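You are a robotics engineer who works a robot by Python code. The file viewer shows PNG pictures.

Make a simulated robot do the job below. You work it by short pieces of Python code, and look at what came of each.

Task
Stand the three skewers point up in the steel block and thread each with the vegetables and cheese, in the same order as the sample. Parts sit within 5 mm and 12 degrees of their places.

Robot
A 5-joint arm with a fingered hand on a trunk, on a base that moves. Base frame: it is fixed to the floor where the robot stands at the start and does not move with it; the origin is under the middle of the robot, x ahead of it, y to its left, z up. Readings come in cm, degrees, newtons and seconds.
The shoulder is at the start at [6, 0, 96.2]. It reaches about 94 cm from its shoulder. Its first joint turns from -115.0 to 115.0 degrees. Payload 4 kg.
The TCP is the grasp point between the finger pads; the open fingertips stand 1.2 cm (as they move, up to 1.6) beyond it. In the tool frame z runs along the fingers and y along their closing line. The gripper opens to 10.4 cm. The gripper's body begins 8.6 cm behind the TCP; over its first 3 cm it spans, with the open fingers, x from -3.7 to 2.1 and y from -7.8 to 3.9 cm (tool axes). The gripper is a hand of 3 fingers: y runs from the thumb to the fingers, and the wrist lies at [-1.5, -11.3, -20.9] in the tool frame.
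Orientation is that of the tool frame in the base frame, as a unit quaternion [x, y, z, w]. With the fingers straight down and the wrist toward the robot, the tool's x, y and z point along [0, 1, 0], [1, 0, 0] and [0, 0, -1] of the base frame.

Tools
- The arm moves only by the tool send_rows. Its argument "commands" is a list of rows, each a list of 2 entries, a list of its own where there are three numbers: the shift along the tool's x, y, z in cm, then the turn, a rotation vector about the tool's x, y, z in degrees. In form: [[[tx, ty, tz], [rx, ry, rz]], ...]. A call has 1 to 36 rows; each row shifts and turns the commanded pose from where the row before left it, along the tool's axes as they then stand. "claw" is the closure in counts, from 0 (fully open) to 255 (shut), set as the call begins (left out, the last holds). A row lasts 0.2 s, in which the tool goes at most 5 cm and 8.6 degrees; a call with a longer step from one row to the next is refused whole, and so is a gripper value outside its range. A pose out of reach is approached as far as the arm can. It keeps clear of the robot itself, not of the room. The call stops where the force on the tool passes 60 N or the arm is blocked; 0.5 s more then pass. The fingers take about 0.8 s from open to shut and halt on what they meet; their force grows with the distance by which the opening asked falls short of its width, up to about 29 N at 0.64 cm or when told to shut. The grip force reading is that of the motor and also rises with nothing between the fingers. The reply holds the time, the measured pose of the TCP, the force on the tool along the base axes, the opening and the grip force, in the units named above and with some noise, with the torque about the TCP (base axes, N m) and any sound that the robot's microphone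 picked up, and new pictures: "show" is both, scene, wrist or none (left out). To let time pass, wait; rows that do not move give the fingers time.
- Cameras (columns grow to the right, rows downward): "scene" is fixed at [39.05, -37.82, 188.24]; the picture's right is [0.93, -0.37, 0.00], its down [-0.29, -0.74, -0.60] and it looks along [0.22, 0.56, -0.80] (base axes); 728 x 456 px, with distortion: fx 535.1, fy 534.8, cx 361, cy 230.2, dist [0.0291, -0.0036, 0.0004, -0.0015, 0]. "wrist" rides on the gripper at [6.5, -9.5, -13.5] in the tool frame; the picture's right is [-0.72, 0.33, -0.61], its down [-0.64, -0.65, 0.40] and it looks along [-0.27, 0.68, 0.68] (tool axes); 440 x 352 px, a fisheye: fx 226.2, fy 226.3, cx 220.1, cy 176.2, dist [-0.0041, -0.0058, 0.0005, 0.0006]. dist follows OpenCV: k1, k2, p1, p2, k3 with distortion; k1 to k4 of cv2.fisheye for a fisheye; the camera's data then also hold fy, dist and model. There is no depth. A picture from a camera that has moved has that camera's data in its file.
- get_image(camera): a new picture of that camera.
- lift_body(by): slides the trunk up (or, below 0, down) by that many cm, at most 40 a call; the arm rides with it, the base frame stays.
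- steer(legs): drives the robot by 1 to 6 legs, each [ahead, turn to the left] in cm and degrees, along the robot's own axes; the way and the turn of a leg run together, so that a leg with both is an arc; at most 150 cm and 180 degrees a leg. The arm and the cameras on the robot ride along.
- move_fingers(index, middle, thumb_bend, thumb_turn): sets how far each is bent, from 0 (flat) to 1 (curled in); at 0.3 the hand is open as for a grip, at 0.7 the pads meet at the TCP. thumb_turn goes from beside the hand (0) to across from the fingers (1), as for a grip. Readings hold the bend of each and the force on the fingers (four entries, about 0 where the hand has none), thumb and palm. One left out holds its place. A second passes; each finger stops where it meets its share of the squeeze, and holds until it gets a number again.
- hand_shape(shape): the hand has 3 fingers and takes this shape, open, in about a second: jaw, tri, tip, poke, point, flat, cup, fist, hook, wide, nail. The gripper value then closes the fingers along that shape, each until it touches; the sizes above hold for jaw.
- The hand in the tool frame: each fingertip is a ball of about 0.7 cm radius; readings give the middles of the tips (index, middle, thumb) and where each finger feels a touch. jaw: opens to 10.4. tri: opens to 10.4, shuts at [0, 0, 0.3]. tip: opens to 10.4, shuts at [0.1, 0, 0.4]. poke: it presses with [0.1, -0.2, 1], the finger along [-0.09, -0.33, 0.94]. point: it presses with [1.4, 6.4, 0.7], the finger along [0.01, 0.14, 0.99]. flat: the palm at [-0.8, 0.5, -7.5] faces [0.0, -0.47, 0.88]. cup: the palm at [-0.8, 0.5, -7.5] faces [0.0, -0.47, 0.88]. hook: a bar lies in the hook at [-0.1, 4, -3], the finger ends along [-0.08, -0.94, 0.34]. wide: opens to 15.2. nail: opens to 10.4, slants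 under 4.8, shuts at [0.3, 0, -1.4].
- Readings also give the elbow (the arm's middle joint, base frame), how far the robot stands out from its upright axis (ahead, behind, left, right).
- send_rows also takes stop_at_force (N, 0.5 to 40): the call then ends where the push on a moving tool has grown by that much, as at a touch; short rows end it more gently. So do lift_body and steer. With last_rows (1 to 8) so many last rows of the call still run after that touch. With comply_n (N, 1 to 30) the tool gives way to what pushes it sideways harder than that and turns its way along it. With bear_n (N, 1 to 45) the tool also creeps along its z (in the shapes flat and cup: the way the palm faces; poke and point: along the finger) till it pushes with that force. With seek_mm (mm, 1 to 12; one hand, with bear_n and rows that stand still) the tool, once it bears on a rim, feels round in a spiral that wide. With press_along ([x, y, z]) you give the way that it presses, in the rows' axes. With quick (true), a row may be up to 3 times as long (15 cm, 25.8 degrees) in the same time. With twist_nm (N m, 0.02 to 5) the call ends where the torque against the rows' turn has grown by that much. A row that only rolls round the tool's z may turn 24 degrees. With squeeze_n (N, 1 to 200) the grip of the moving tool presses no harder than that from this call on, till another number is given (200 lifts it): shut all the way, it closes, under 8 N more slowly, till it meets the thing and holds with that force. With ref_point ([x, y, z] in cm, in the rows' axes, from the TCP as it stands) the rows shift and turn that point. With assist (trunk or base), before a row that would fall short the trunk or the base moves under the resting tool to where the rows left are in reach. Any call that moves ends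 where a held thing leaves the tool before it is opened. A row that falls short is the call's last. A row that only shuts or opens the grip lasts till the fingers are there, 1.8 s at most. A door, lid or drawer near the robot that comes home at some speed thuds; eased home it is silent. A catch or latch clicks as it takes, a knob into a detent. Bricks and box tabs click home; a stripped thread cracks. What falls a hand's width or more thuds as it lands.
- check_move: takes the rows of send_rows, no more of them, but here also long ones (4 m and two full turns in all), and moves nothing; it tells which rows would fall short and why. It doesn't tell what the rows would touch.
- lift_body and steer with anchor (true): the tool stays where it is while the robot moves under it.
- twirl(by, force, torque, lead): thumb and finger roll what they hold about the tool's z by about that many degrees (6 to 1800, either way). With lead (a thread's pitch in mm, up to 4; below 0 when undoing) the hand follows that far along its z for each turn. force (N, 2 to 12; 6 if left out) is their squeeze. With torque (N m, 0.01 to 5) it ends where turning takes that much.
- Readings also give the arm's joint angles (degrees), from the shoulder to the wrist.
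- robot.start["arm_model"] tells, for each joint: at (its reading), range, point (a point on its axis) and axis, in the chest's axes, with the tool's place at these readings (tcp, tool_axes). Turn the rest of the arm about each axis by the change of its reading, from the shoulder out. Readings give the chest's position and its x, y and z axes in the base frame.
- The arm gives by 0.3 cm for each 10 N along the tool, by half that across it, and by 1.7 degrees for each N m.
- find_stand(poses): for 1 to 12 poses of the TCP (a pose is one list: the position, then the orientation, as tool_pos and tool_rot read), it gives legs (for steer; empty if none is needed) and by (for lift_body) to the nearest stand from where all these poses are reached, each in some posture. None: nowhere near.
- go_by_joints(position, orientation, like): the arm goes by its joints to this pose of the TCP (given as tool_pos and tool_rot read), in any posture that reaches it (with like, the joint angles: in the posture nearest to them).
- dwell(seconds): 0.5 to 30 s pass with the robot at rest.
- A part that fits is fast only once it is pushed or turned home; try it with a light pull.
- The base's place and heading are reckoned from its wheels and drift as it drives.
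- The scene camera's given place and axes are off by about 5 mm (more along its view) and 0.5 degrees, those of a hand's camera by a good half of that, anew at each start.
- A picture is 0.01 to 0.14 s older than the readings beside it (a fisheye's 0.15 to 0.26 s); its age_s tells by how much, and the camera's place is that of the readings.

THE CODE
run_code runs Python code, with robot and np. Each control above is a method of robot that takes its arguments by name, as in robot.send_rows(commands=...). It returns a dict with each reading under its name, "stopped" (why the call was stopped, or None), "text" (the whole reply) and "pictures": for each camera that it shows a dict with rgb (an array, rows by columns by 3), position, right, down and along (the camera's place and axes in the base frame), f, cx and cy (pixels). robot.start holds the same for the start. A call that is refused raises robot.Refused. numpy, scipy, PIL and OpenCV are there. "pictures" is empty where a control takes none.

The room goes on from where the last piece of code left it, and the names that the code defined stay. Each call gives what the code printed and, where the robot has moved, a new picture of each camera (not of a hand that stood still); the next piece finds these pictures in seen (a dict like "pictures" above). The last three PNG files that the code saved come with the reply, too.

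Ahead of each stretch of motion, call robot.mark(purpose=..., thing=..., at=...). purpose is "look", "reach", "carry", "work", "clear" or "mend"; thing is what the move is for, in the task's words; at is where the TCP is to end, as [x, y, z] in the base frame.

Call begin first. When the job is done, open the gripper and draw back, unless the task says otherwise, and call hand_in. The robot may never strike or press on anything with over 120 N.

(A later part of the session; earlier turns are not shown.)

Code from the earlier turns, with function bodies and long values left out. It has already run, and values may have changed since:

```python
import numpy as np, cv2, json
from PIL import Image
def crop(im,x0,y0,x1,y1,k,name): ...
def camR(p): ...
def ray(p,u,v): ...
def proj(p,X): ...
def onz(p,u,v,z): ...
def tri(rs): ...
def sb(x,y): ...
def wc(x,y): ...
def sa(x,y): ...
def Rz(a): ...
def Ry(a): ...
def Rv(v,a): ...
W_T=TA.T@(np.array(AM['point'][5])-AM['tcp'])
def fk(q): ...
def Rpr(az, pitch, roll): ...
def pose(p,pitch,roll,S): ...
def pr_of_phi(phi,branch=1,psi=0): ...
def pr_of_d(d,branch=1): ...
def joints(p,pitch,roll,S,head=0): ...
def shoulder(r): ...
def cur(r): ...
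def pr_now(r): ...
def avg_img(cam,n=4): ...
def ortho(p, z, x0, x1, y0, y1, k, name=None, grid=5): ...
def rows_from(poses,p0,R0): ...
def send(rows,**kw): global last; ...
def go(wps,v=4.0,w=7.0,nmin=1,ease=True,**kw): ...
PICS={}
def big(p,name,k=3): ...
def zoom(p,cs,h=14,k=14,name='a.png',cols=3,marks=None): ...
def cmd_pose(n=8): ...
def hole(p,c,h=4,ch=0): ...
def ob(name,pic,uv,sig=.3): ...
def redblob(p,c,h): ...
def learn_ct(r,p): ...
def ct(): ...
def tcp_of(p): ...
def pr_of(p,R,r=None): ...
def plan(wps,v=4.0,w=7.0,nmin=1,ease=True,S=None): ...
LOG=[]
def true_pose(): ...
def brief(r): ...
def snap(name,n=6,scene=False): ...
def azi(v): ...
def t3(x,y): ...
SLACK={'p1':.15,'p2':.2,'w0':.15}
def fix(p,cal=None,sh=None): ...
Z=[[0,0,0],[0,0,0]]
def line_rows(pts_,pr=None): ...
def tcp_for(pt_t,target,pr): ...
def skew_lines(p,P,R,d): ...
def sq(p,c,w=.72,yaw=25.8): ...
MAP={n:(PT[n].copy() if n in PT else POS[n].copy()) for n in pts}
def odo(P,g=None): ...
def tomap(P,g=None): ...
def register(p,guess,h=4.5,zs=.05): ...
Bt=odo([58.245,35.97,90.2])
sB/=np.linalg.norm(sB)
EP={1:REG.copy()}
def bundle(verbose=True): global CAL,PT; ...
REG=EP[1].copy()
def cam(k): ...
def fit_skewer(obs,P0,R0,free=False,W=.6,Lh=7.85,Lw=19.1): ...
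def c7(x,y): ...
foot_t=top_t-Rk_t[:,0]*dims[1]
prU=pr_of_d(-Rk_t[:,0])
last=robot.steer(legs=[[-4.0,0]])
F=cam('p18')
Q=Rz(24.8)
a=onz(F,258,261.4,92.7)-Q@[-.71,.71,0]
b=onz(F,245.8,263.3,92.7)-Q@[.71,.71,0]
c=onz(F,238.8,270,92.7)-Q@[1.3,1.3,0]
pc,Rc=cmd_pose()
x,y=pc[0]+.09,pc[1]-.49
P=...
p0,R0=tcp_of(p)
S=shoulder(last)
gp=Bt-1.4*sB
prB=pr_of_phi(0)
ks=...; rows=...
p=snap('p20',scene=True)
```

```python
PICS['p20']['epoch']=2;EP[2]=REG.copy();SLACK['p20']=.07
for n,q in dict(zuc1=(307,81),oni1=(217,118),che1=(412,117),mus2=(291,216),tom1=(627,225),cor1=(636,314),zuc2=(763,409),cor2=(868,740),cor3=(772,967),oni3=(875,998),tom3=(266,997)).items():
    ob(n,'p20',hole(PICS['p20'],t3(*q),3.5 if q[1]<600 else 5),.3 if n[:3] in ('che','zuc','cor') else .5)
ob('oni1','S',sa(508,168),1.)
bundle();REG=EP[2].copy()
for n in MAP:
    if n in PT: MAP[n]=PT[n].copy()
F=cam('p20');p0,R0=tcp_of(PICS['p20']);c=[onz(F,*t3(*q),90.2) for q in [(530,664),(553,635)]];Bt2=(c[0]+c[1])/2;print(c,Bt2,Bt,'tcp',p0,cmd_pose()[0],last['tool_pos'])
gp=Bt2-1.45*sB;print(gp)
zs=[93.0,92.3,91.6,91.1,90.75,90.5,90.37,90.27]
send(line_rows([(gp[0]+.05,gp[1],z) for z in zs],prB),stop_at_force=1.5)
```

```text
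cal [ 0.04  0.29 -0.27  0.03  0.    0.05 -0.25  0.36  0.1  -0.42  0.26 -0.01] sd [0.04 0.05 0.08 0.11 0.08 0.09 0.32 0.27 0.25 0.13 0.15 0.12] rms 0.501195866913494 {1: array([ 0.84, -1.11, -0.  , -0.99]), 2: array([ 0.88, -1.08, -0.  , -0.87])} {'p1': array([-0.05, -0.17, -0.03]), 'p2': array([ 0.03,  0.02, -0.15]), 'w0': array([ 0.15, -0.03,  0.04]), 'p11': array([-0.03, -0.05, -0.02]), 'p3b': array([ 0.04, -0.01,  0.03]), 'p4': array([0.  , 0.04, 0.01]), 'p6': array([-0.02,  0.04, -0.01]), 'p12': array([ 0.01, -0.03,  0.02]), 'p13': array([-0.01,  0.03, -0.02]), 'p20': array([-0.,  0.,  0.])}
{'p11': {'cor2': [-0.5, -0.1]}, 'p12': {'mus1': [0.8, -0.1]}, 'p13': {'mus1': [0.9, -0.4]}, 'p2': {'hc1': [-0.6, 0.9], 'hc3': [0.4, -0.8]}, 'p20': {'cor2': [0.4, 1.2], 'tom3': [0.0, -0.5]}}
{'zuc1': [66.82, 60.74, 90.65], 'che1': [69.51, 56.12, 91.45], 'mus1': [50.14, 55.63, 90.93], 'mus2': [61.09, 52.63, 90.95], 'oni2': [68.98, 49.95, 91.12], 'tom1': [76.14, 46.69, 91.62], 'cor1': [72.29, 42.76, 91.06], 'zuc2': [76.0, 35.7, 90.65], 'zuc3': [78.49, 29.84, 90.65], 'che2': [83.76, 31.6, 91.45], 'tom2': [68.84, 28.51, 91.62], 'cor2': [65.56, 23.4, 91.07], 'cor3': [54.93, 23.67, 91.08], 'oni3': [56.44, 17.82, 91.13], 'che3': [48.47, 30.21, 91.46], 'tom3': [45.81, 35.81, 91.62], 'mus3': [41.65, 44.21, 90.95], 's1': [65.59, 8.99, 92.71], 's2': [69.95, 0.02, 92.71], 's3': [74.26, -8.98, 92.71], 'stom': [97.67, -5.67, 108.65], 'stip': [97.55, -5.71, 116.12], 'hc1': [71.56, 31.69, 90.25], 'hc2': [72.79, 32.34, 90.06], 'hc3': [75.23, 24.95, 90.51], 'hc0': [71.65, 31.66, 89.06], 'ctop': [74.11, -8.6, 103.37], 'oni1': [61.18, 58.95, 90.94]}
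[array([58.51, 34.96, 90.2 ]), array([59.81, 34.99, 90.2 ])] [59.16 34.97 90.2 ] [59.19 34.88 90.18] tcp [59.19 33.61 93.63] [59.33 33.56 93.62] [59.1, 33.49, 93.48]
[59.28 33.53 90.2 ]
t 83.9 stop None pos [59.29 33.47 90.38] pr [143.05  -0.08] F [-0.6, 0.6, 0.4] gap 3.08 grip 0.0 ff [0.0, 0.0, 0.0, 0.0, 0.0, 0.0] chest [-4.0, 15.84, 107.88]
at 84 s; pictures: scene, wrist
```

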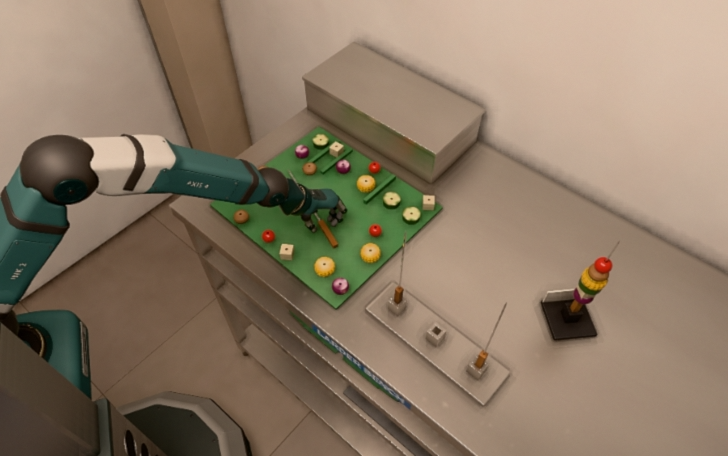

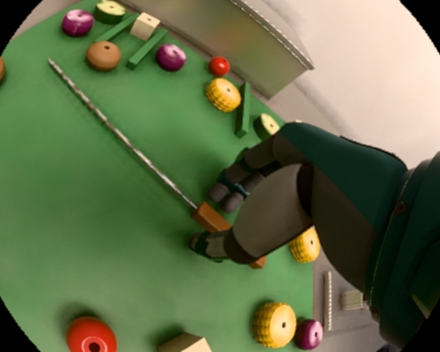

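```python
send([Z],claw=255,squeeze_n=20)
print(last['fingertips'],last['torque'])
p=snap('p21');big(p,'a.png')
F=cam('p21');p0,R0=tcp_of(p)
prU=pr_of_d([-1,-.055,.0])
rows,ks=plan([((59.3,33.5,94),*prB),((59,30,100),138,8),((58,17,103),110,60),((58,8,103),*prU)],v=3.2,w=7.5)
print(len(rows),robot.check_move(commands=rows)['text'])
for k in ks:
    p_,R,_=pose(k[:3],k[3],k[4],S);print(k,'tip',p_+R@[20.5,1,0],'end',p_+R@[-6.4,0,.5],'knuckle',p_+R@[-1,4.5,-4],'wrist',p_+R@W_T)
```

```text
t 85.6 stop None pos [59.3  33.48 90.33] pr [143.07  -0.07] F [0.2, -0.1, 0.2] gap 0.69 grip 20.2 ff [12.2, 6.4, 0.0, 0.1, 18.6, 0.0] chest [-3.99, 15.84, 107.88]
    ['mean force: [0.16, -0.1, 0.19]', 'touch: [[0.68, 0.59, 0.45], [-1.11, 0.6, 0.39], [0.01, -0.71, 0.31]]']
[[0.69, 0.94, 0.41], [-1.14, 0.98, 0.39], [-0.1, -1.14, 0.37]] [-0.01, 0.02, 0.01]
19 every row is in reach
fingertips at the last pose, as now bent (base frame): [[58.7, 7.2, 103.7], [58.8, 7.1, 101.9], [57.9, 9.2, 102.9]]
[ 59.32  33.52  92.06 143.    -0.  ] tip [57.04 53.92 92.06] end [60.34 27.2  91.56] knuckle [63.92 33.25 96.06] wrist [ 48.36  30.22 112.99]
[ 59.28  33.3   95.18 142.75   0.38] tip [57.18 53.72 95.27] end [60.24 26.98 94.66] knuckle [63.86 32.97 99.2 ] wrist [ 48.21  30.   116.05]
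[ 59.16  31.92  97.99 140.87   3.35] tip [58.37 52.42 98.79] end [59.73 25.57 97.26] knuckle [ 63.59  31.15 102.11] wrist [ 47.3   28.61 118.42]
[ 59.    29.96 100.02 137.94   8.1 ] tip [ 60.15  50.36 102.04] end [58.99 23.64 98.92] knuckle [ 63.14  28.53 104.26] wrist [ 45.93  26.68 119.69]
[ 58.84  28.27 100.77 134.96  13.42] tip [ 61.86  48.27 104.27] end [58.28 22.07 99.23] knuckle [ 62.61  26.15 105.08] wrist [ 44.55  25.03 119.59]
[ 58.69  26.78 101.35 132.07  18.98] tip [ 63.38  46.1  106.46] end [57.63 20.79 99.33] knuckle [ 62.02  24.01 105.65] wrist [ 43.24  23.61 119.23]
[ 58.55  25.4  101.8  129.21  24.68] tip [ 64.67  43.77 108.62] end [57.06 19.7  99.27] knuckle [ 61.39  22.02 106.01] wrist [ 41.97  22.36 118.68]
[ 58.41  24.08 102.17 126.31  30.47] tip [ 65.69  41.24 110.74] end [56.58 18.74 99.11] knuckle [ 60.73  20.14 106.22] wrist [ 40.75  21.22 117.94]
[ 58.29  22.77 102.46 123.36  36.31] tip [ 66.43  38.51 112.81] end [56.21 17.87 98.87] knuckle [ 60.04  18.34 106.27] wrist [ 39.59  20.17 117.03]
[ 58.18  21.45 102.69 120.33  42.18] tip [ 66.85  35.59 114.77] end [55.96 17.04 98.58] knuckle [ 59.36  16.59 106.19] wrist [ 38.49  19.18 115.95]
[ 58.09  20.09 102.85 117.16  48.04] tip [ 66.94  32.48 116.62] end [55.83 16.22 98.26] knuckle [ 58.7   14.89 105.98] wrist [ 37.47  18.24 114.7 ]
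[ 58.03  18.66 102.96 113.83  53.87] tip [ 66.69  29.2  118.29] end [55.85 15.35 97.91] knuckle [ 58.07  13.18 105.65] wrist [ 36.56  17.3  113.26]
[ 58.    17.12 103.   110.26  59.6 ] tip [ 66.1   25.77 119.76] end [56.02 14.38 97.54] knuckle [ 57.51  11.45 105.21] wrist [ 35.77  16.35 111.6 ]
[ 58.    15.45 103.   106.41  65.21] tip [ 65.14  22.24 121.  ] end [56.33 13.29 97.19] knuckle [ 57.02   9.67 104.68] wrist [ 35.13  15.37 109.75]
[ 58.    13.73 103.   102.29  70.74] tip [ 63.82  18.72 122.04] end [56.75 12.11 96.91] knuckle [ 56.6    7.89 104.12] wrist [ 34.64  14.37 107.75]
[ 58.    11.94 103.    97.93  76.19] tip [ 62.18  15.22 122.82] end [57.27 10.84 96.72] knuckle [ 56.27   6.11 103.52] wrist [ 34.34  13.34 105.63]
[ 58.    10.09 103.    93.35  81.59] tip [ 60.28  11.8  123.33] end [57.87  9.47 96.61] knuckle [ 56.03   4.32 102.92] wrist [ 34.25  12.26 103.4 ]
[ 58.     8.67 103.    89.8   85.61] tip [ 58.71   9.28 123.5 ] end [58.36  8.38 96.6 ] knuckle [ 55.93   2.96 102.46] wrist [ 34.34  11.39 101.68]
[ 58.     8.   103.    88.1   87.49] tip [ 57.95   8.12 123.52] end [58.59  7.85 96.61] knuckle [ 55.9    2.32 102.25] wrist [ 34.43  10.97 100.86]
at 86 s; pictures: scene, wrist, a.png
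```

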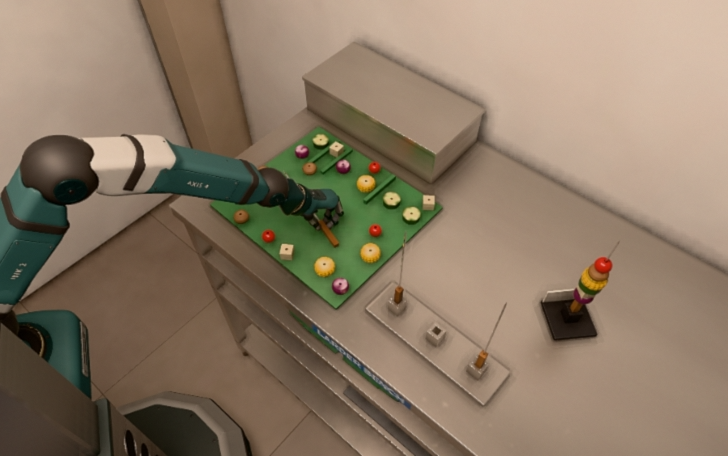

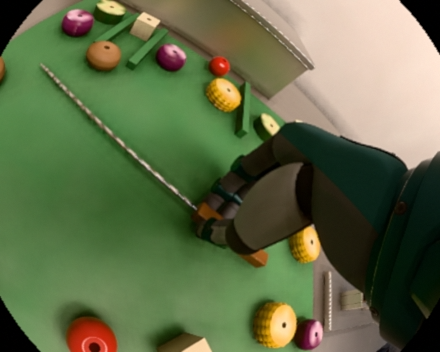

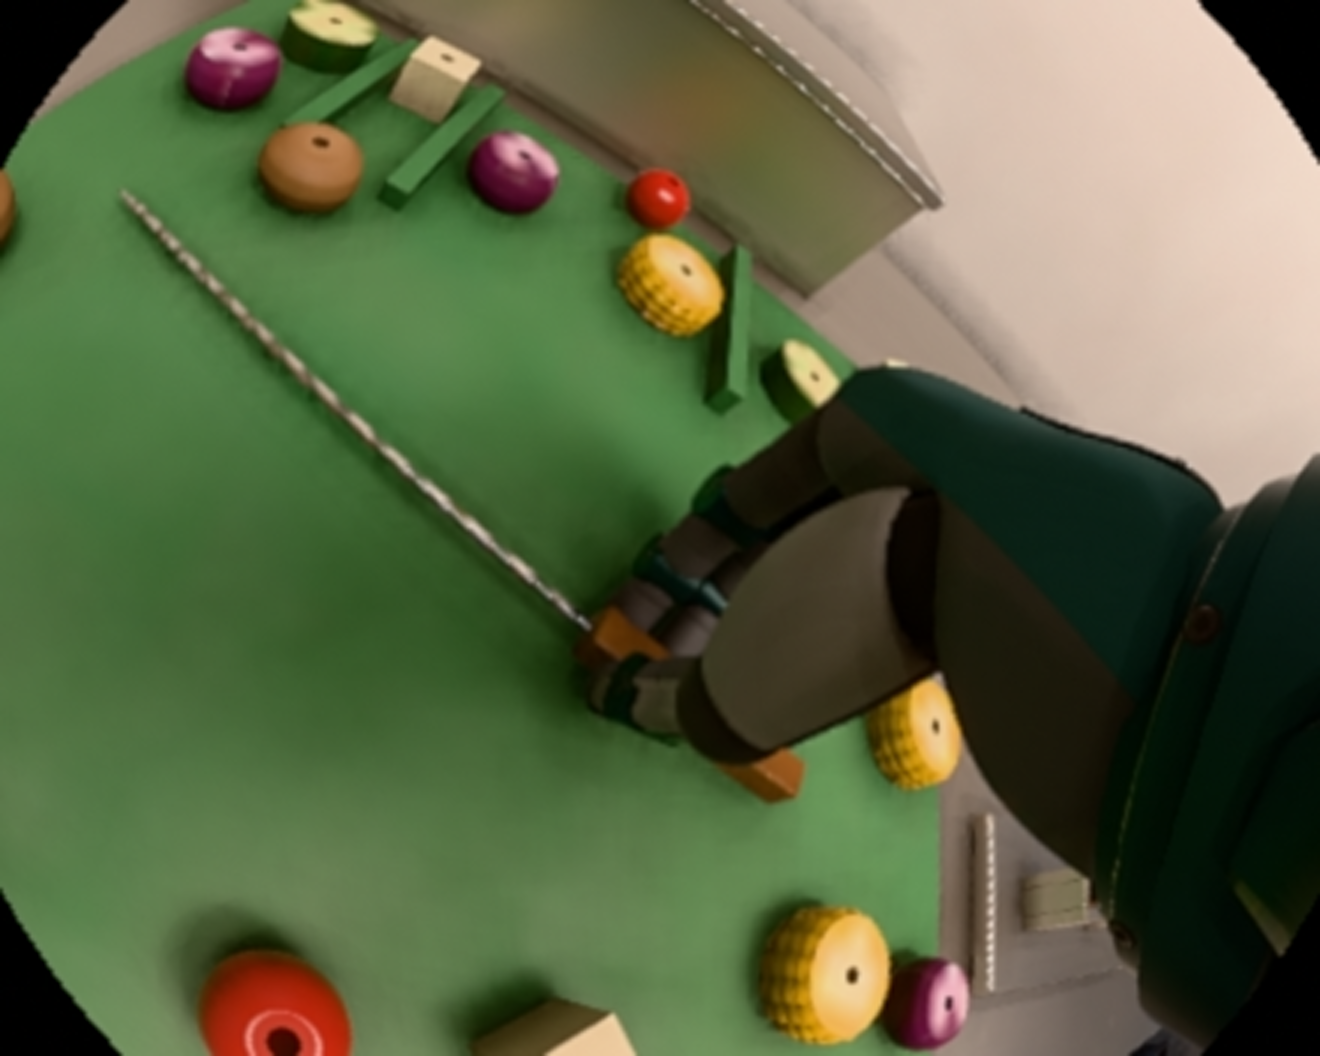

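```python
s2o=odo(MAP['s2'])
robot.mark(purpose='carry',thing='third skewer',at=[float(s2o[0]),float(s2o[1]),95.8])
send(rows)
last=robot.steer(legs=[[-8.0,0]]);brief(last);print(last['robot x, y, heading'])
p0,R0=true_pose()
pT,RT=tcp_for(np.array([-6.4,-.3,.55]),(s2o[0],s2o[1],95.2),prU);print(pT)
rows,ks=plan([((64,-1.7,102.7),*prU),(pT,*prU)],v=3);print(ks[:,:3])
send(rows+[Z,Z])
p=snap('p22',scene=True);big(p,'a.png')
zoom(PICS['p22'],[(42,60),(199,212),(256,258),(277,272)],h=18,k=12,name='b.png',cols=4)
crop(PICS['p22_s']['rgb'],380,220,500,360,8,'c.png')
```

```text
t 90.1 stop None pos [ 58.02   7.99 102.98] pr [88.26 87.49] F [0.4, 0.2, -0.6] gap 0.65 grip 19.6 ff [12.0, 6.3, 0.0, 0.0, 18.3, 0.0] chest [-3.99, 15.84, 107.88]
    ['touch: [[0.63, 0.58, 0.44], [-1.11, 0.5, 0.39], [-0.02, -0.71, 0.32]]']
t 91.4 stop None pos [ 57.58  -0.27 103.  ] pr [88.18 87.56] F [0.0, -0.4, -0.1] gap 0.65 grip 20.1 ff [12.1, 6.3, 0.1, 0.0, 18.3, 0.0] chest [-4.4, 7.56, 107.88]
    ['touch: [[0.57, 0.57, 0.34], [-1.11, 0.49, 0.42], [0.07, -0.68, 0.29]]']
[-4.31, 7.54, 86.7]
[ 69.84  -1.37 101.61]
[[ 58.97  -0.78 103.  ]
 [ 61.59  -1.46 102.87]
 [ 64.27  -1.7  102.68]
 [ 66.95  -1.66 102.27]
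 [ 68.93  -1.5  101.83]
 [ 69.84  -1.37 101.61]]
t 93.2 stop None pos [ 69.85  -1.11 101.53] pr [87.96 87.58] F [1.0, 0.1, 0.9] gap 0.64 grip 20.4 ff [12.9, 6.6, 0.0, 0.0, 19.6, 0.0] chest [-4.37, 7.63, 107.84]
    ['mean force: [0.13, 0.08, -0.02]', 'touch: [[0.71, 0.68, 0.47], [-1.05, 0.59, 0.4], [-0.03, -0.71, 0.3]]']
at 93 s; pictures: scene, wrist, a.png, b.png, c.png
```

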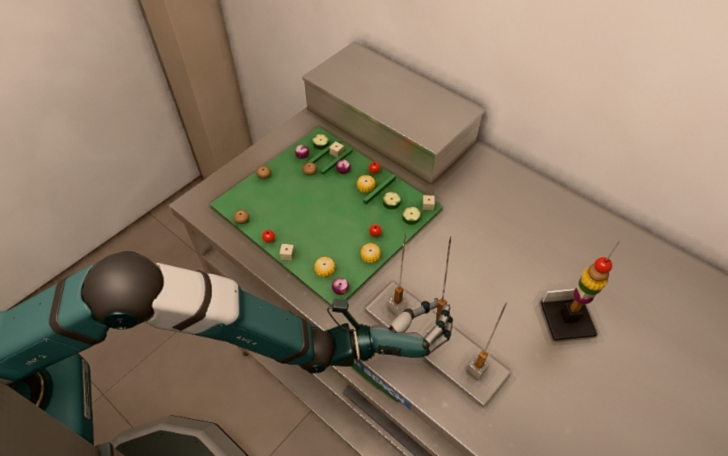

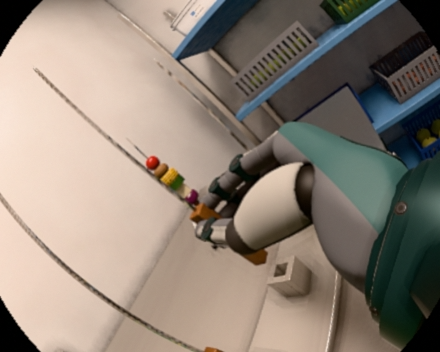

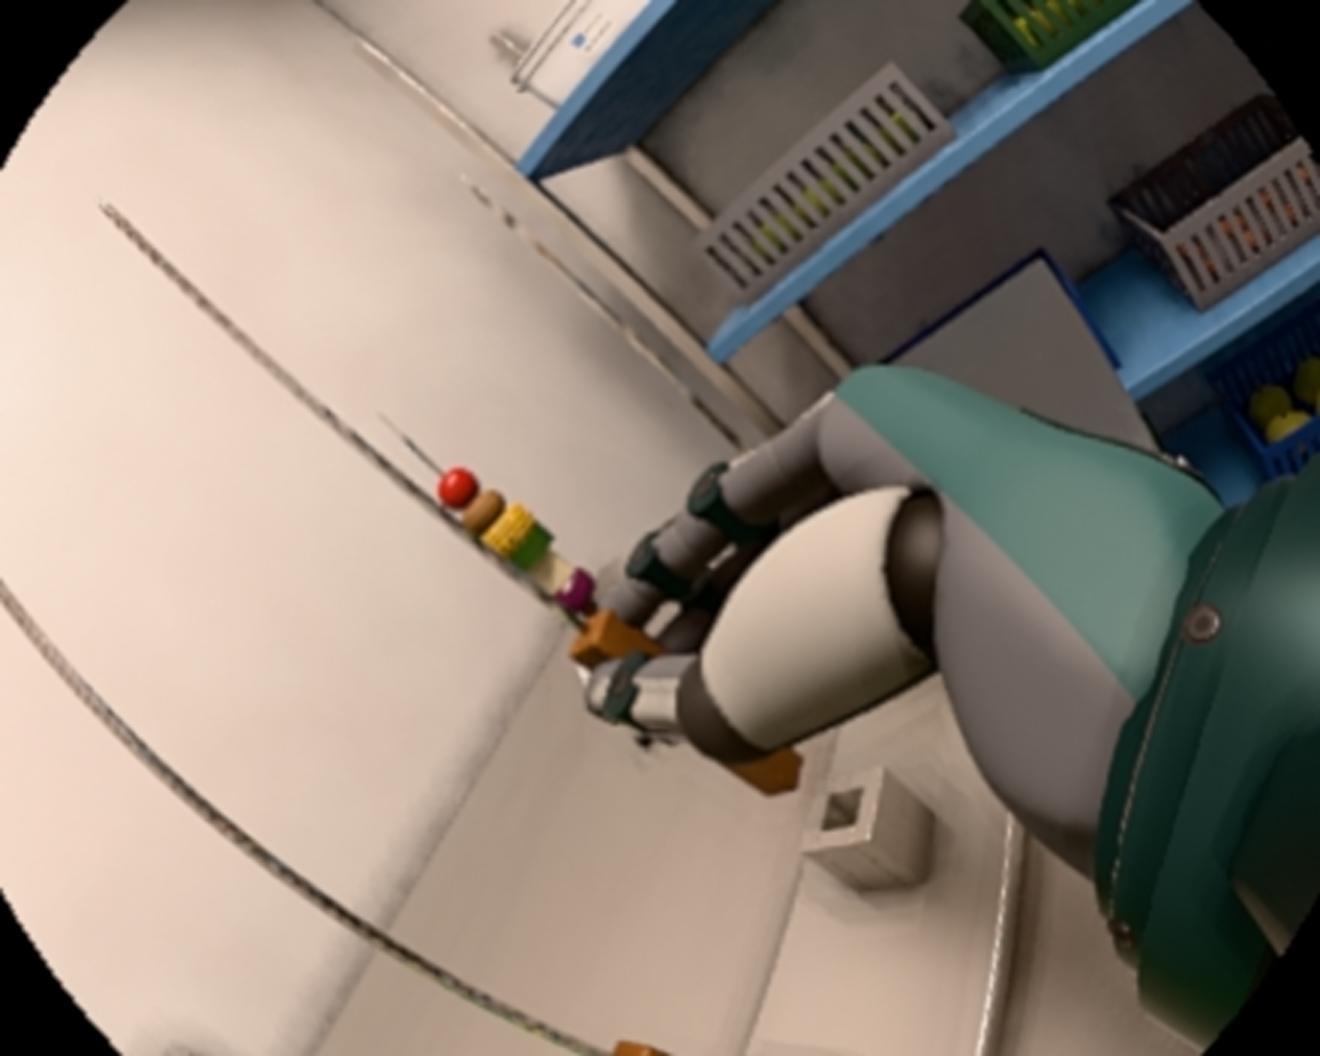

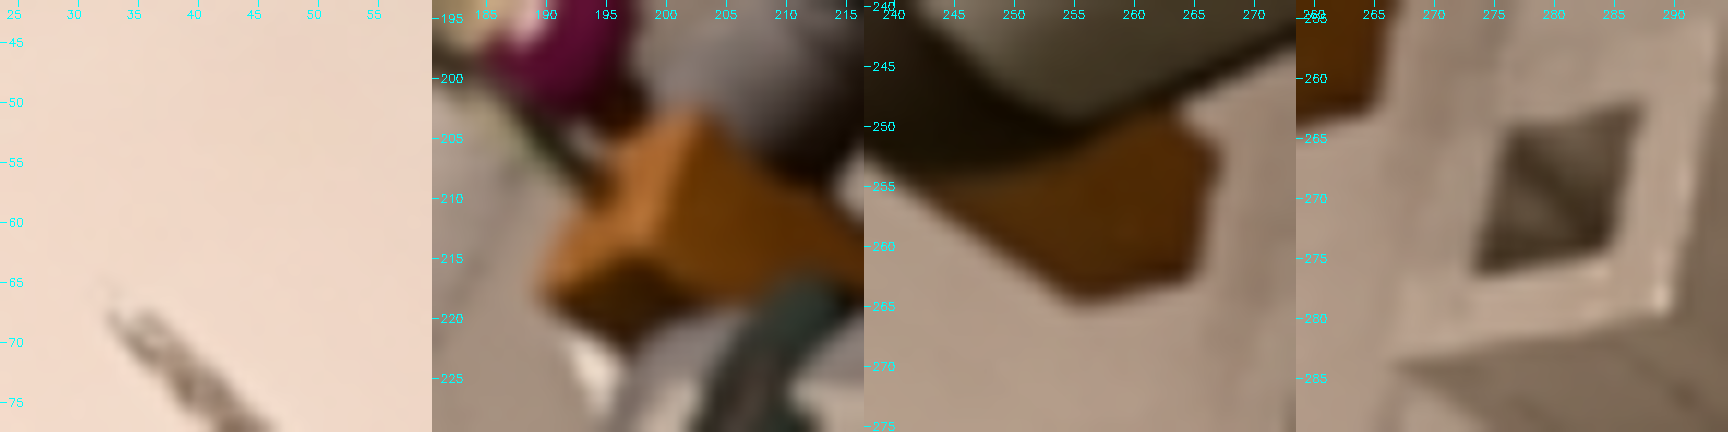

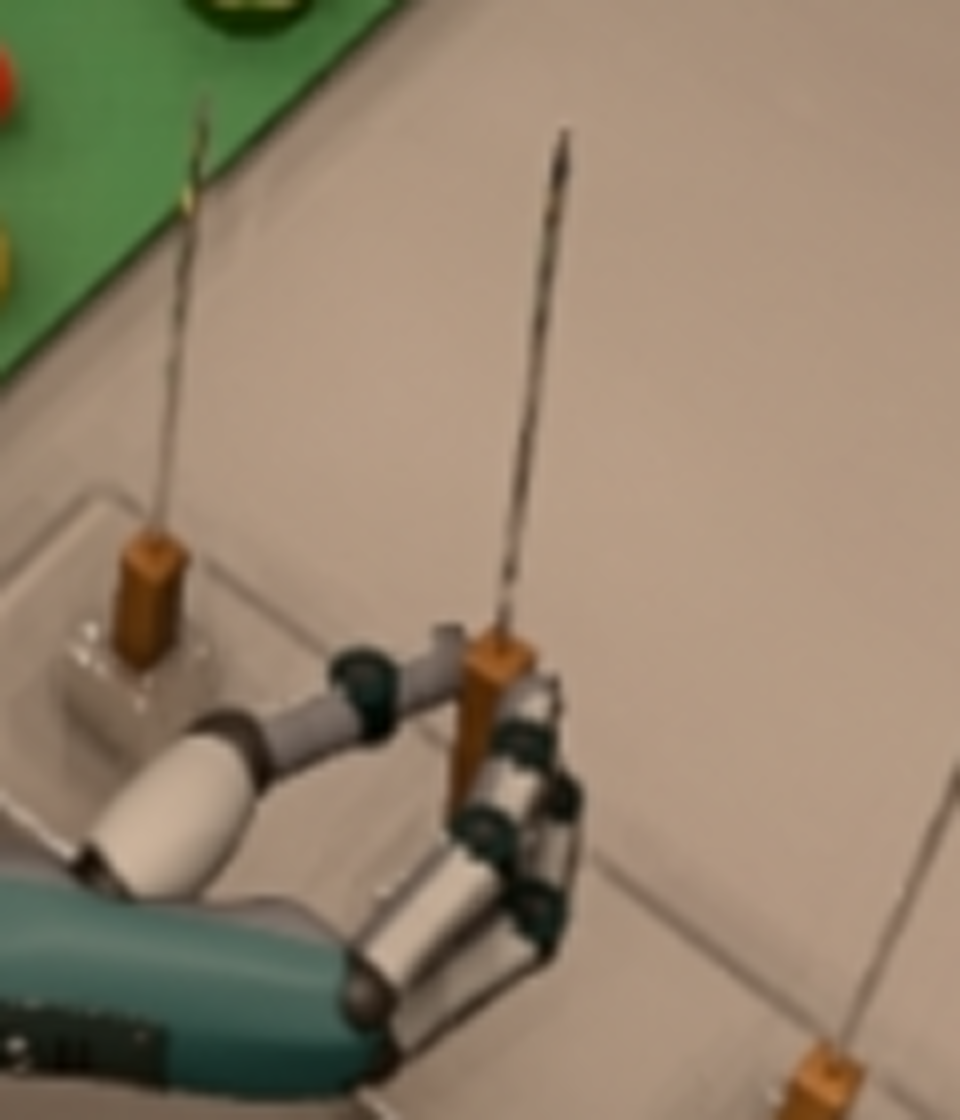

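```python
F=cam('p22');cs=[(276,263.9),(287.7,261.7),(284.6,274.4),(272.9,276.7)]
c=np.array([onz(F,*q,92.7) for q in cs]);sk=c.mean(0);print(sk,s2o,[azi(c[i]-c[i-1]).round(1) for i in range(4)])
st=redblob(PICS['p22'],proj(F,odo(MAP['stom'])),12);print(st,proj(F,odo(MAP['stom'])))
REG[:2]+=(sk-s2o)[:2]
def c8(x,y): return (380+(x+.5)/8-.5,220+(y+.5)/8-.5)
p0,R0=tcp_of(PICS['p22'])
obs=[('p22',(0,-1,-1),(198.8,214.6),.6),('p22',(0,1,-1),(202.6,202),.5),('p22',(0,-1,1),(188.8,217.8),.5),('p22',(-1,-1,-1),(265.2,263),.4),('p22',(-1,1,-1),(267.2,252),.4),('p22',(-1,-1,1),(254.6,265.3),.4),('p22',(1,0,0),(31,65.5),1),
('p22_s',(0,0,0),c8(500,655),.4),('p22_s',(1,0,0),c8(568,122),.6)]
Pk,Rk,dims=fit_skewer(obs,p0+R0@[1.4,0,.5],R0)
top_t=R0.T@(Pk-p0);Rk_t=R0.T@Rk;foot_t=top_t-Rk_t[:,0]*dims[1];SKD=dims
print('top',Pk,'foot',Pk-Rk[:,0]*dims[1],'axis',Rk[:,0]*100,'yaw',azi(Rk[:,2]),'in tool',top_t,Rk_t*100)
prU=pr_of_d(-Rk_t[:,0]);print(prU)
pT,RT=tcp_for(foot_t,(sk[0],sk[1],93.25),prU);print(pT,azi(RT@Rk_t[:,2]),'wrist',pT+RT@W_T)
```

```text
[70.03 -1.4  92.7 ] [70.36 -1.2  92.71] [np.float64(-64.6), np.float64(-158.8), np.float64(112.9), np.float64(24.5)]
[152.07 162.41] [150.77 164.51]
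dims [ 0.6   7.84 19.  ] res [-2.2 -1.2  0.7  0.6  0.7  1.4 -0.9 -0.   0.2 -0.6  1.3 -0.   0.1 -0.9  0.3 -0.7  0.   0.3] sd [0.06 0.02 0.03] [0.15 0.26 1.64]
top [ 70.3   -0.63 102.81] foot [70.53 -1.14 94.99] axis [-2.98  6.56 99.74] yaw 24.658137328689325 in tool [ 1.29 -0.2   0.6 ] [[99.99  1.69 -0.16]
 [-1.69 99.93 -3.2 ]
 [ 0.11  3.2  99.95]]
(np.float64(90.53110748622217), np.float64(90.81115976443778))
[69.54 -1.8  99.8 ] 24.3234738520979 wrist [45.86  0.7  98.45]
at 93 s; pictures: none, as the robot has not moved
```

```python
pc,Rc=cmd_pose();off=pc-p0;print(off)
rows,ks=plan([(pT+off*[.5,.5,0],*prU)],v=1.0,w=2,nmin=4);send(rows+[Z])
p=snap('p23',scene=True);p0,R0=tcp_of(p);print('foot',p0+R0@foot_t,'axis',R0@Rk_t[:,0]*100,cmd_pose()[0],last['tool_pos'])
a=zoom(p,[(262,260)],h=22,k=14,name=None,cols=1);b=zoom(p,[(262,260)],h=22,k=14,name=None,cols=1,marks=skew_lines(fix(p),p0+R0@top_t,R0@Rk_t,SKD)+[sq(fix(p),sk,yaw=24.9)])
Image.fromarray(np.hstack([a,b])).save('a.png')
```

```text
[-0.04 -0.26  0.06]
t 94.3 stop None pos [69.53 -1.76 99.75] pr [90.38 90.65] F [1.1, -1.1, 1.1] gap 0.65 grip 19.7 ff [13.5, 6.2, 0.1, 0.0, 19.8, 0.0] chest [-4.37, 7.63, 107.84]
    ['touch: [[0.63, 0.64, 0.39], [-1.19, 0.49, 0.38], [0.01, -0.67, 0.32]]']
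foot [70.03 -1.39 93.2 ] axis [ -0.19   0.35 100.  ] [69.53 -1.98 99.8 ] [69.51, -1.91, 99.78]
at 94 s; pictures: scene, wrist, a.png
```

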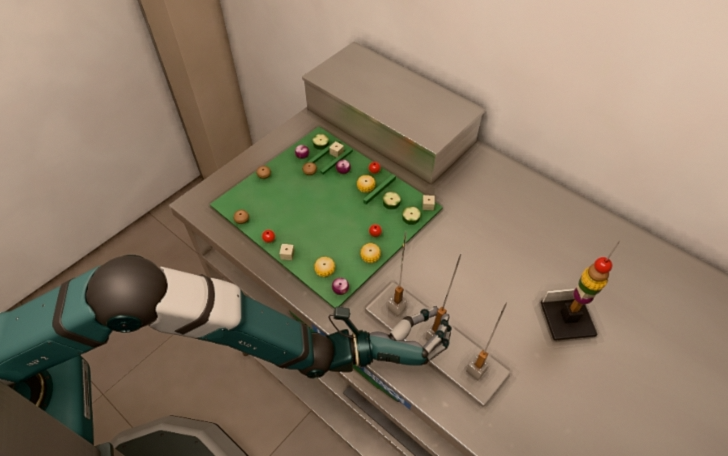

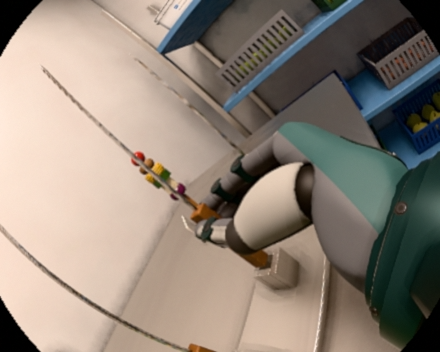

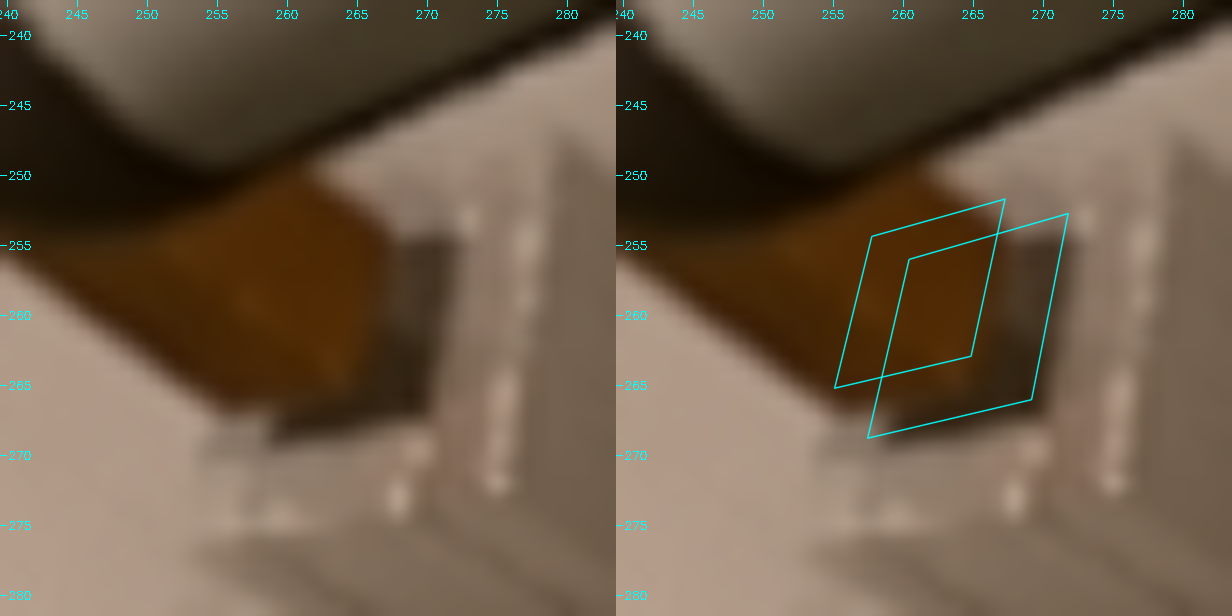

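```python
zoom(PICS['p23'],[(45,68),(199,212),(260,260)],h=18,k=12,name='b.png',cols=3)
zoom(PICS['p23_s'],[(460,258),(441,313),(437,328)],h=12,k=18,name='c.png',cols=3)
print(last['fingertips'],LOG[-2][0]['fingertips'],last['torque'])
```

```text
[[0.6, 0.91, 0.42], [-1.14, 0.98, 0.39], [-0.1, -1.14, 0.37]] [[0.7, 0.91, 0.42], [-1.14, 0.98, 0.39], [-0.1, -1.14, 0.37]] [-0.01, 0.0, -0.01]
at 94 s; pictures: b.png, c.png
```

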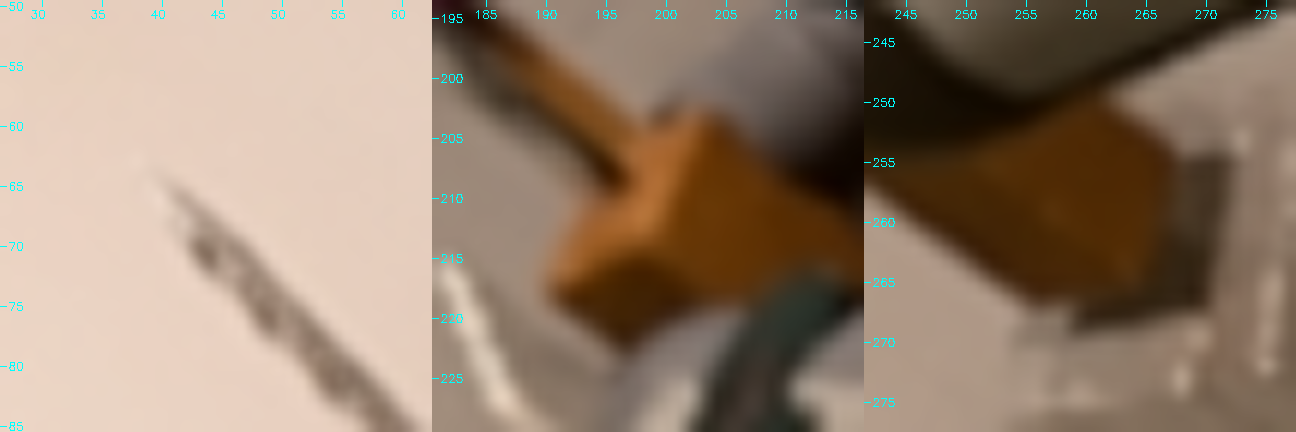

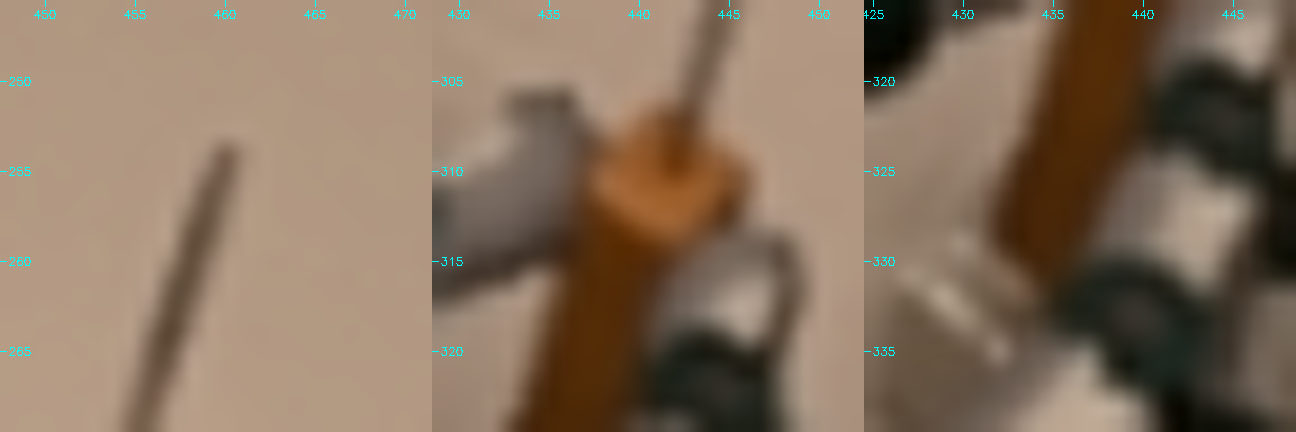

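```python
p0,R0=tcp_of(PICS['p23']);F=cam('p23')
obs=[('p23',(0,-1,-1),(199.2,214.9),.6),('p23',(0,1,-1),(203,202),.5),('p23',(0,-1,1),(189.3,218.2),.5),('p23',(-1,-1,-1),(265,265.6),.4),('p23',(-1,1,-1),(268,254.2),.4),('p23',(-1,-1,1),(255.4,267.6),.4),('p23',(1,0,0),(39,63.8),1),
('p23_s',(0,0,0),(441.7,310.2),.4),('p23_s',(1,0,0),(460.4,252.5),.6),('p23_s',(-1,-1,-1),(431.5,328.8),.6)]
Pk,Rk,dims=fit_skewer(obs,p0+R0@[1.4,0,.5],R0)
top_t=R0.T@(Pk-p0);Rk_t=R0.T@Rk;foot_t=top_t-Rk_t[:,0]*dims[1];SKD=dims
print('top',Pk,'foot',Pk-Rk[:,0]*dims[1],'axis',Rk[:,0]*100,'yaw',azi(Rk[:,2]),'in tool',top_t,Rk_t*100)
Q=Rz(24.9)
print(onz(F,270.2,267.3,92.7)-Q@[-.71,.71,0],onz(F,258.2,269.6,92.7)-Q@[.71,.71,0],onz(F,272.4,253.9,92.7)-Q@[-.71,-.71,0])
print(pr_of_d(-Rk_t[:,0]),prU)
```

```text
dims [ 0.6   7.87 18.94] res [-2.1 -1.7  1.7  1.2  0.8  0.5  0.1 -0.4 -0.3  0.2 -0.2 -0.1 -1.  -0.1  0.1 -0.6  0.4  0.5 -0.5  0. ] sd [0.05 0.02 0.03] [0.15 0.24 1.64]
top [ 70.06  -1.4  100.97] foot [69.91 -1.2  93.11] axis [ 1.95 -2.53 99.95] yaw 23.66292152620541 in tool [ 1.22 -0.15  0.63] [[99.98 -1.8  -0.94]
 [ 1.78 99.96 -2.18]
 [ 0.98  2.16 99.97]]
[69.81 -1.31 92.7 ] [69.88 -1.34 92.7 ] [69.86 -1.32 92.7 ]
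(np.float64(88.93411488083366), np.float64(89.52314526829008)) (np.float64(90.53110748622217), np.float64(90.81115976443778))
at 94 s; pictures: none, as the robot has not moved
```

```python
pc,Rc=cmd_pose();fc=pc+Rc@foot_t+[-.06,-.12,0];prU=pr_of_d(-Rk_t[:,0]);dz=fc[2]-93.11
fz=[93.05,92.95,92.82,92.68,92.53,92.35,92.1,91.7,91.2,90.7,90.2,89.85,89.6,89.45,89.32,89.2,89.08,88.96]
send(line_rows([tcp_for(foot_t,(fc[0],fc[1],z+dz),prU)[0] for z in fz],prU),stop_at_force=3.5)
p=snap('p24',scene=True);p0,R0=tcp_of(p);print('foot',p0+R0@foot_t,last['torque']);big(p,'a.png')
```

```text
t 96.3 stop stopped in row 7: the force on the tool changed by as much as was asked; the commanded pose now lies on the row's line, as far along as the tool got pos [69.45 -1.87 99.36] pr [88.95 89.38] F [-0.4, -0.2, 1.1] gap 0.65 grip 20.0 ff [13.7, 6.3, 0.0, 0.1, 19.8, 0.0] chest [-4.39, 7.63, 107.84]
    ['touch: [[0.55, 0.63, 0.46], [-1.09, 0.5, 0.46], [0.09, -0.67, 0.35]]', "stopped in row 7: the force on the tool changed by as much as was asked; the commanded pose now lies on the row's line, as far along as the tool got"]
foot [69.95 -1.49 92.72] [-0.02, -0.04, 0.0]
at 96 s; pictures: scene, wrist, a.png
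```

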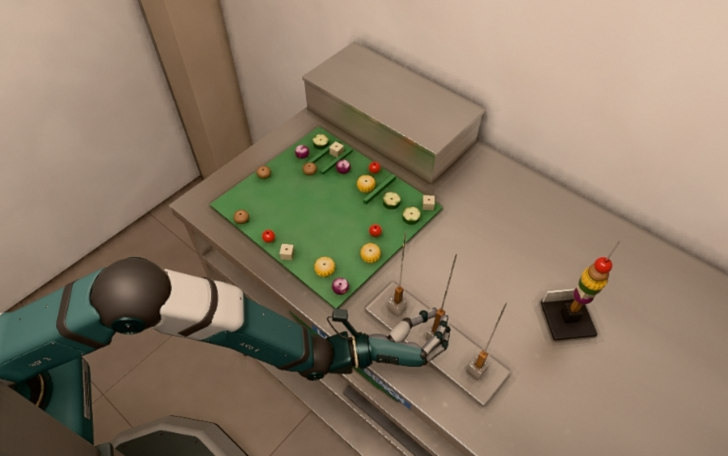

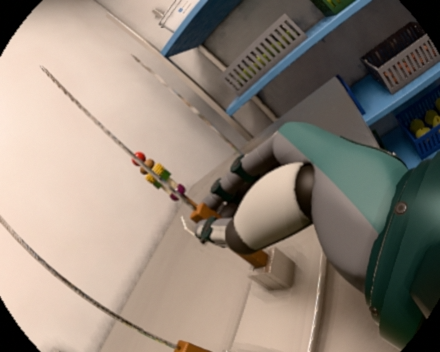

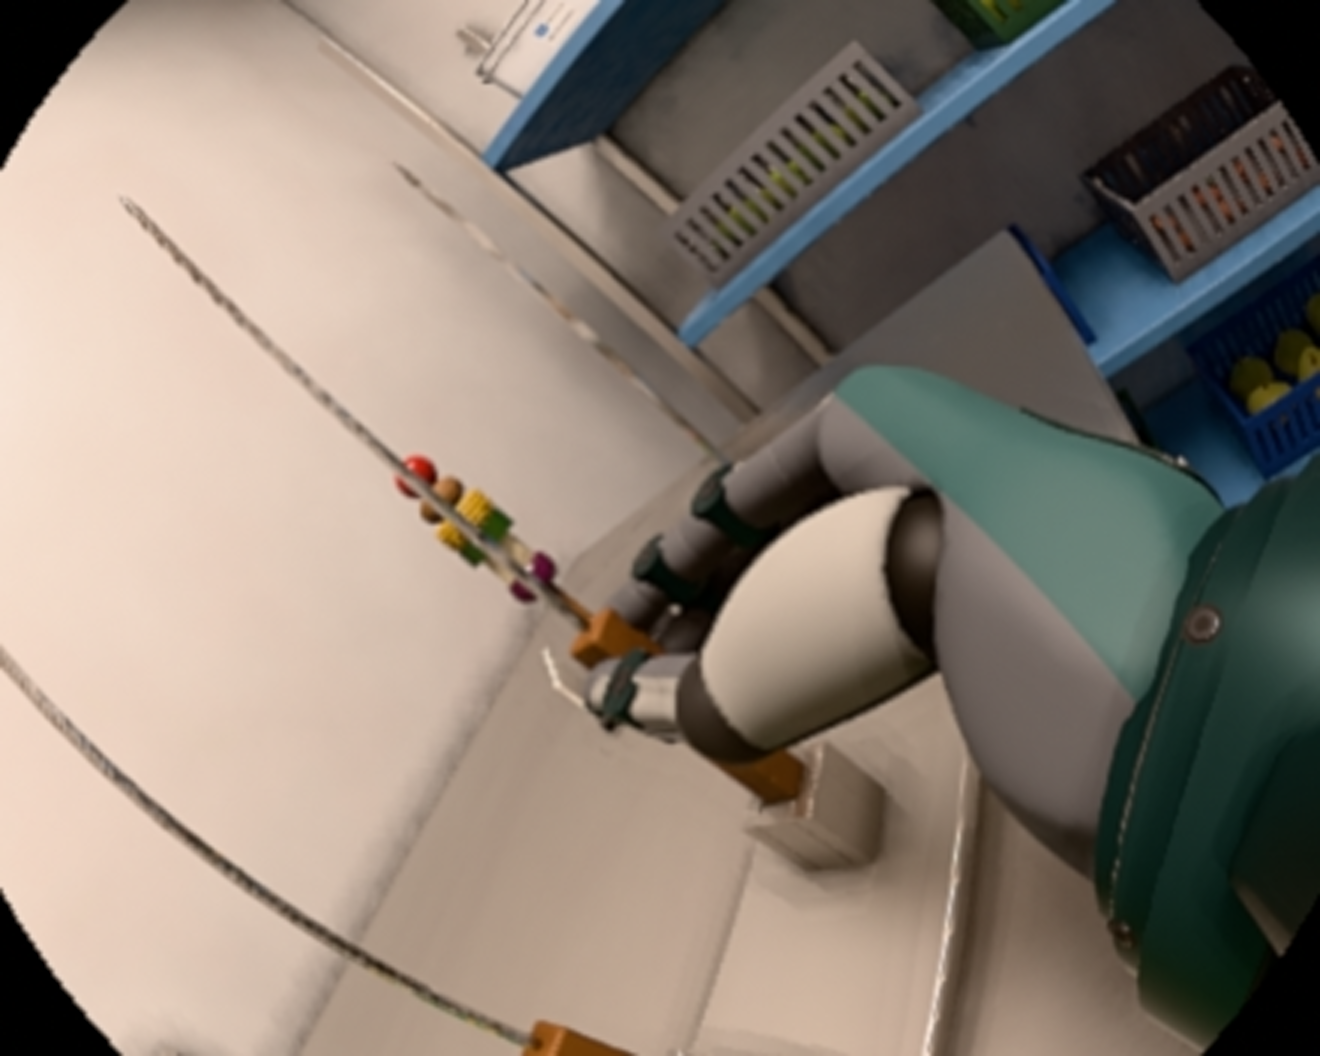

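```python
F=cam('p24')
a=zoom(p,[(260,262)],h=18,k=18,name=None,cols=1);b=zoom(p,[(260,262)],h=18,k=18,name=None,cols=1,marks=skew_lines(F,p0+R0@top_t,R0@Rk_t,SKD)+[sq(F,(69.85,-1.32,92.7),yaw=24.9),sq(F,(69.85,-1.32,92.7),w=1.33,yaw=24.9)])
o=np.hstack([a,b]);Image.fromarray((255*(o/255.)**.7).astype(np.uint8)).save('a.png');print(cmd_pose()[0],last['tool_pos'],p0)
```

```text
[69.35 -1.9  99.31] [69.3, -2.0, 99.23] [69.45 -1.87 99.36]
at 96 s; pictures: scene, wrist, a.png
```

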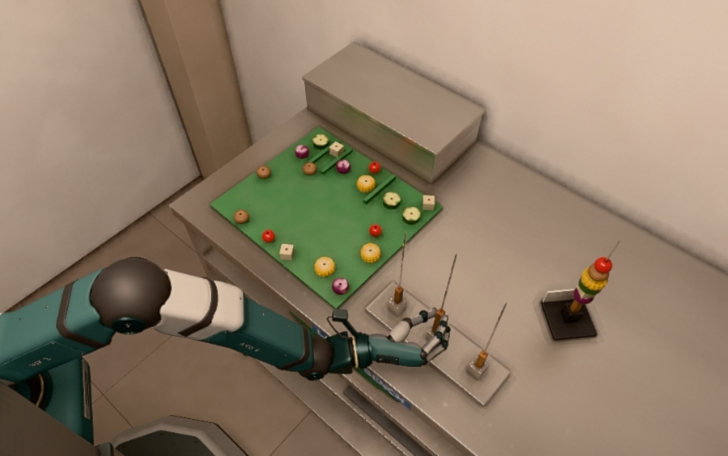

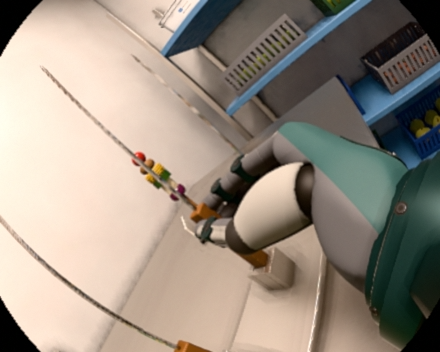

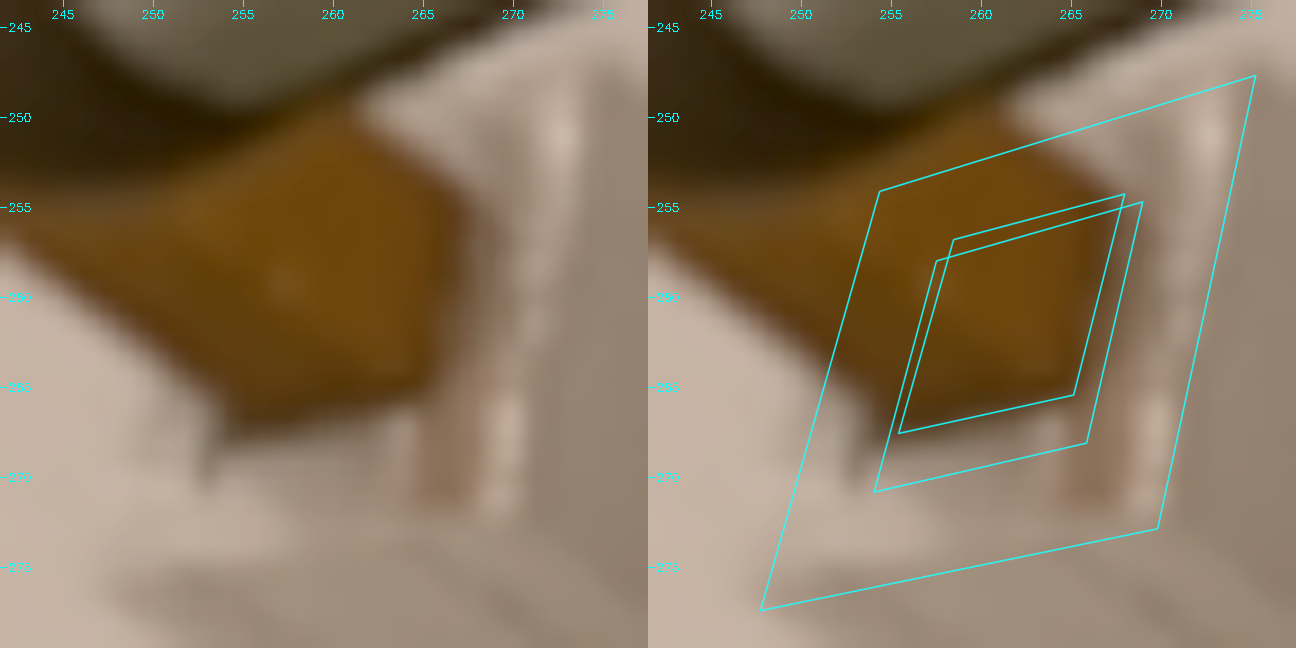

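```python
pc,Rc=cmd_pose();x,y=pc[:2]+Rz(24.9)[:2,:2]@[.14,0]
zs=[99.4,99.3,99.17,99.04,98.9,98.75,98.5,98.1,97.6,97.1,96.7,96.4,96.2,96.05,95.92,95.8,95.68,95.56]
send(line_rows([(x,y,z) for z in zs],prU),stop_at_force=3.5)
p=snap('p25',scene=True);p0,R0=tcp_of(p);print('foot',p0+R0@foot_t,last['torque']);big(p,'a.png')
```

```text
t 97.9 stop stopped in row 6: the force on the tool changed by as much as was asked; the commanded pose now lies on the row's line, as far along as the tool got pos [69.42 -1.71 99.15] pr [89.07 89.39] F [0.7, 0.2, 2.0] gap 0.64 grip 19.8 ff [13.6, 6.3, 0.0, 0.0, 19.8, 0.1] chest [-4.39, 7.63, 107.84]
    ['touch: [[0.61, 0.57, 0.4], [-1.12, 0.47, 0.41], [0.13, -0.68, 0.33]]', "stopped in row 6: the force on the tool changed by as much as was asked; the commanded pose now lies on the row's line, as far along as the tool got"]
foot [69.91 -1.33 92.51] [-0.03, 0.03, 0.02]
at 98 s; pictures: scene, wrist, a.png
```

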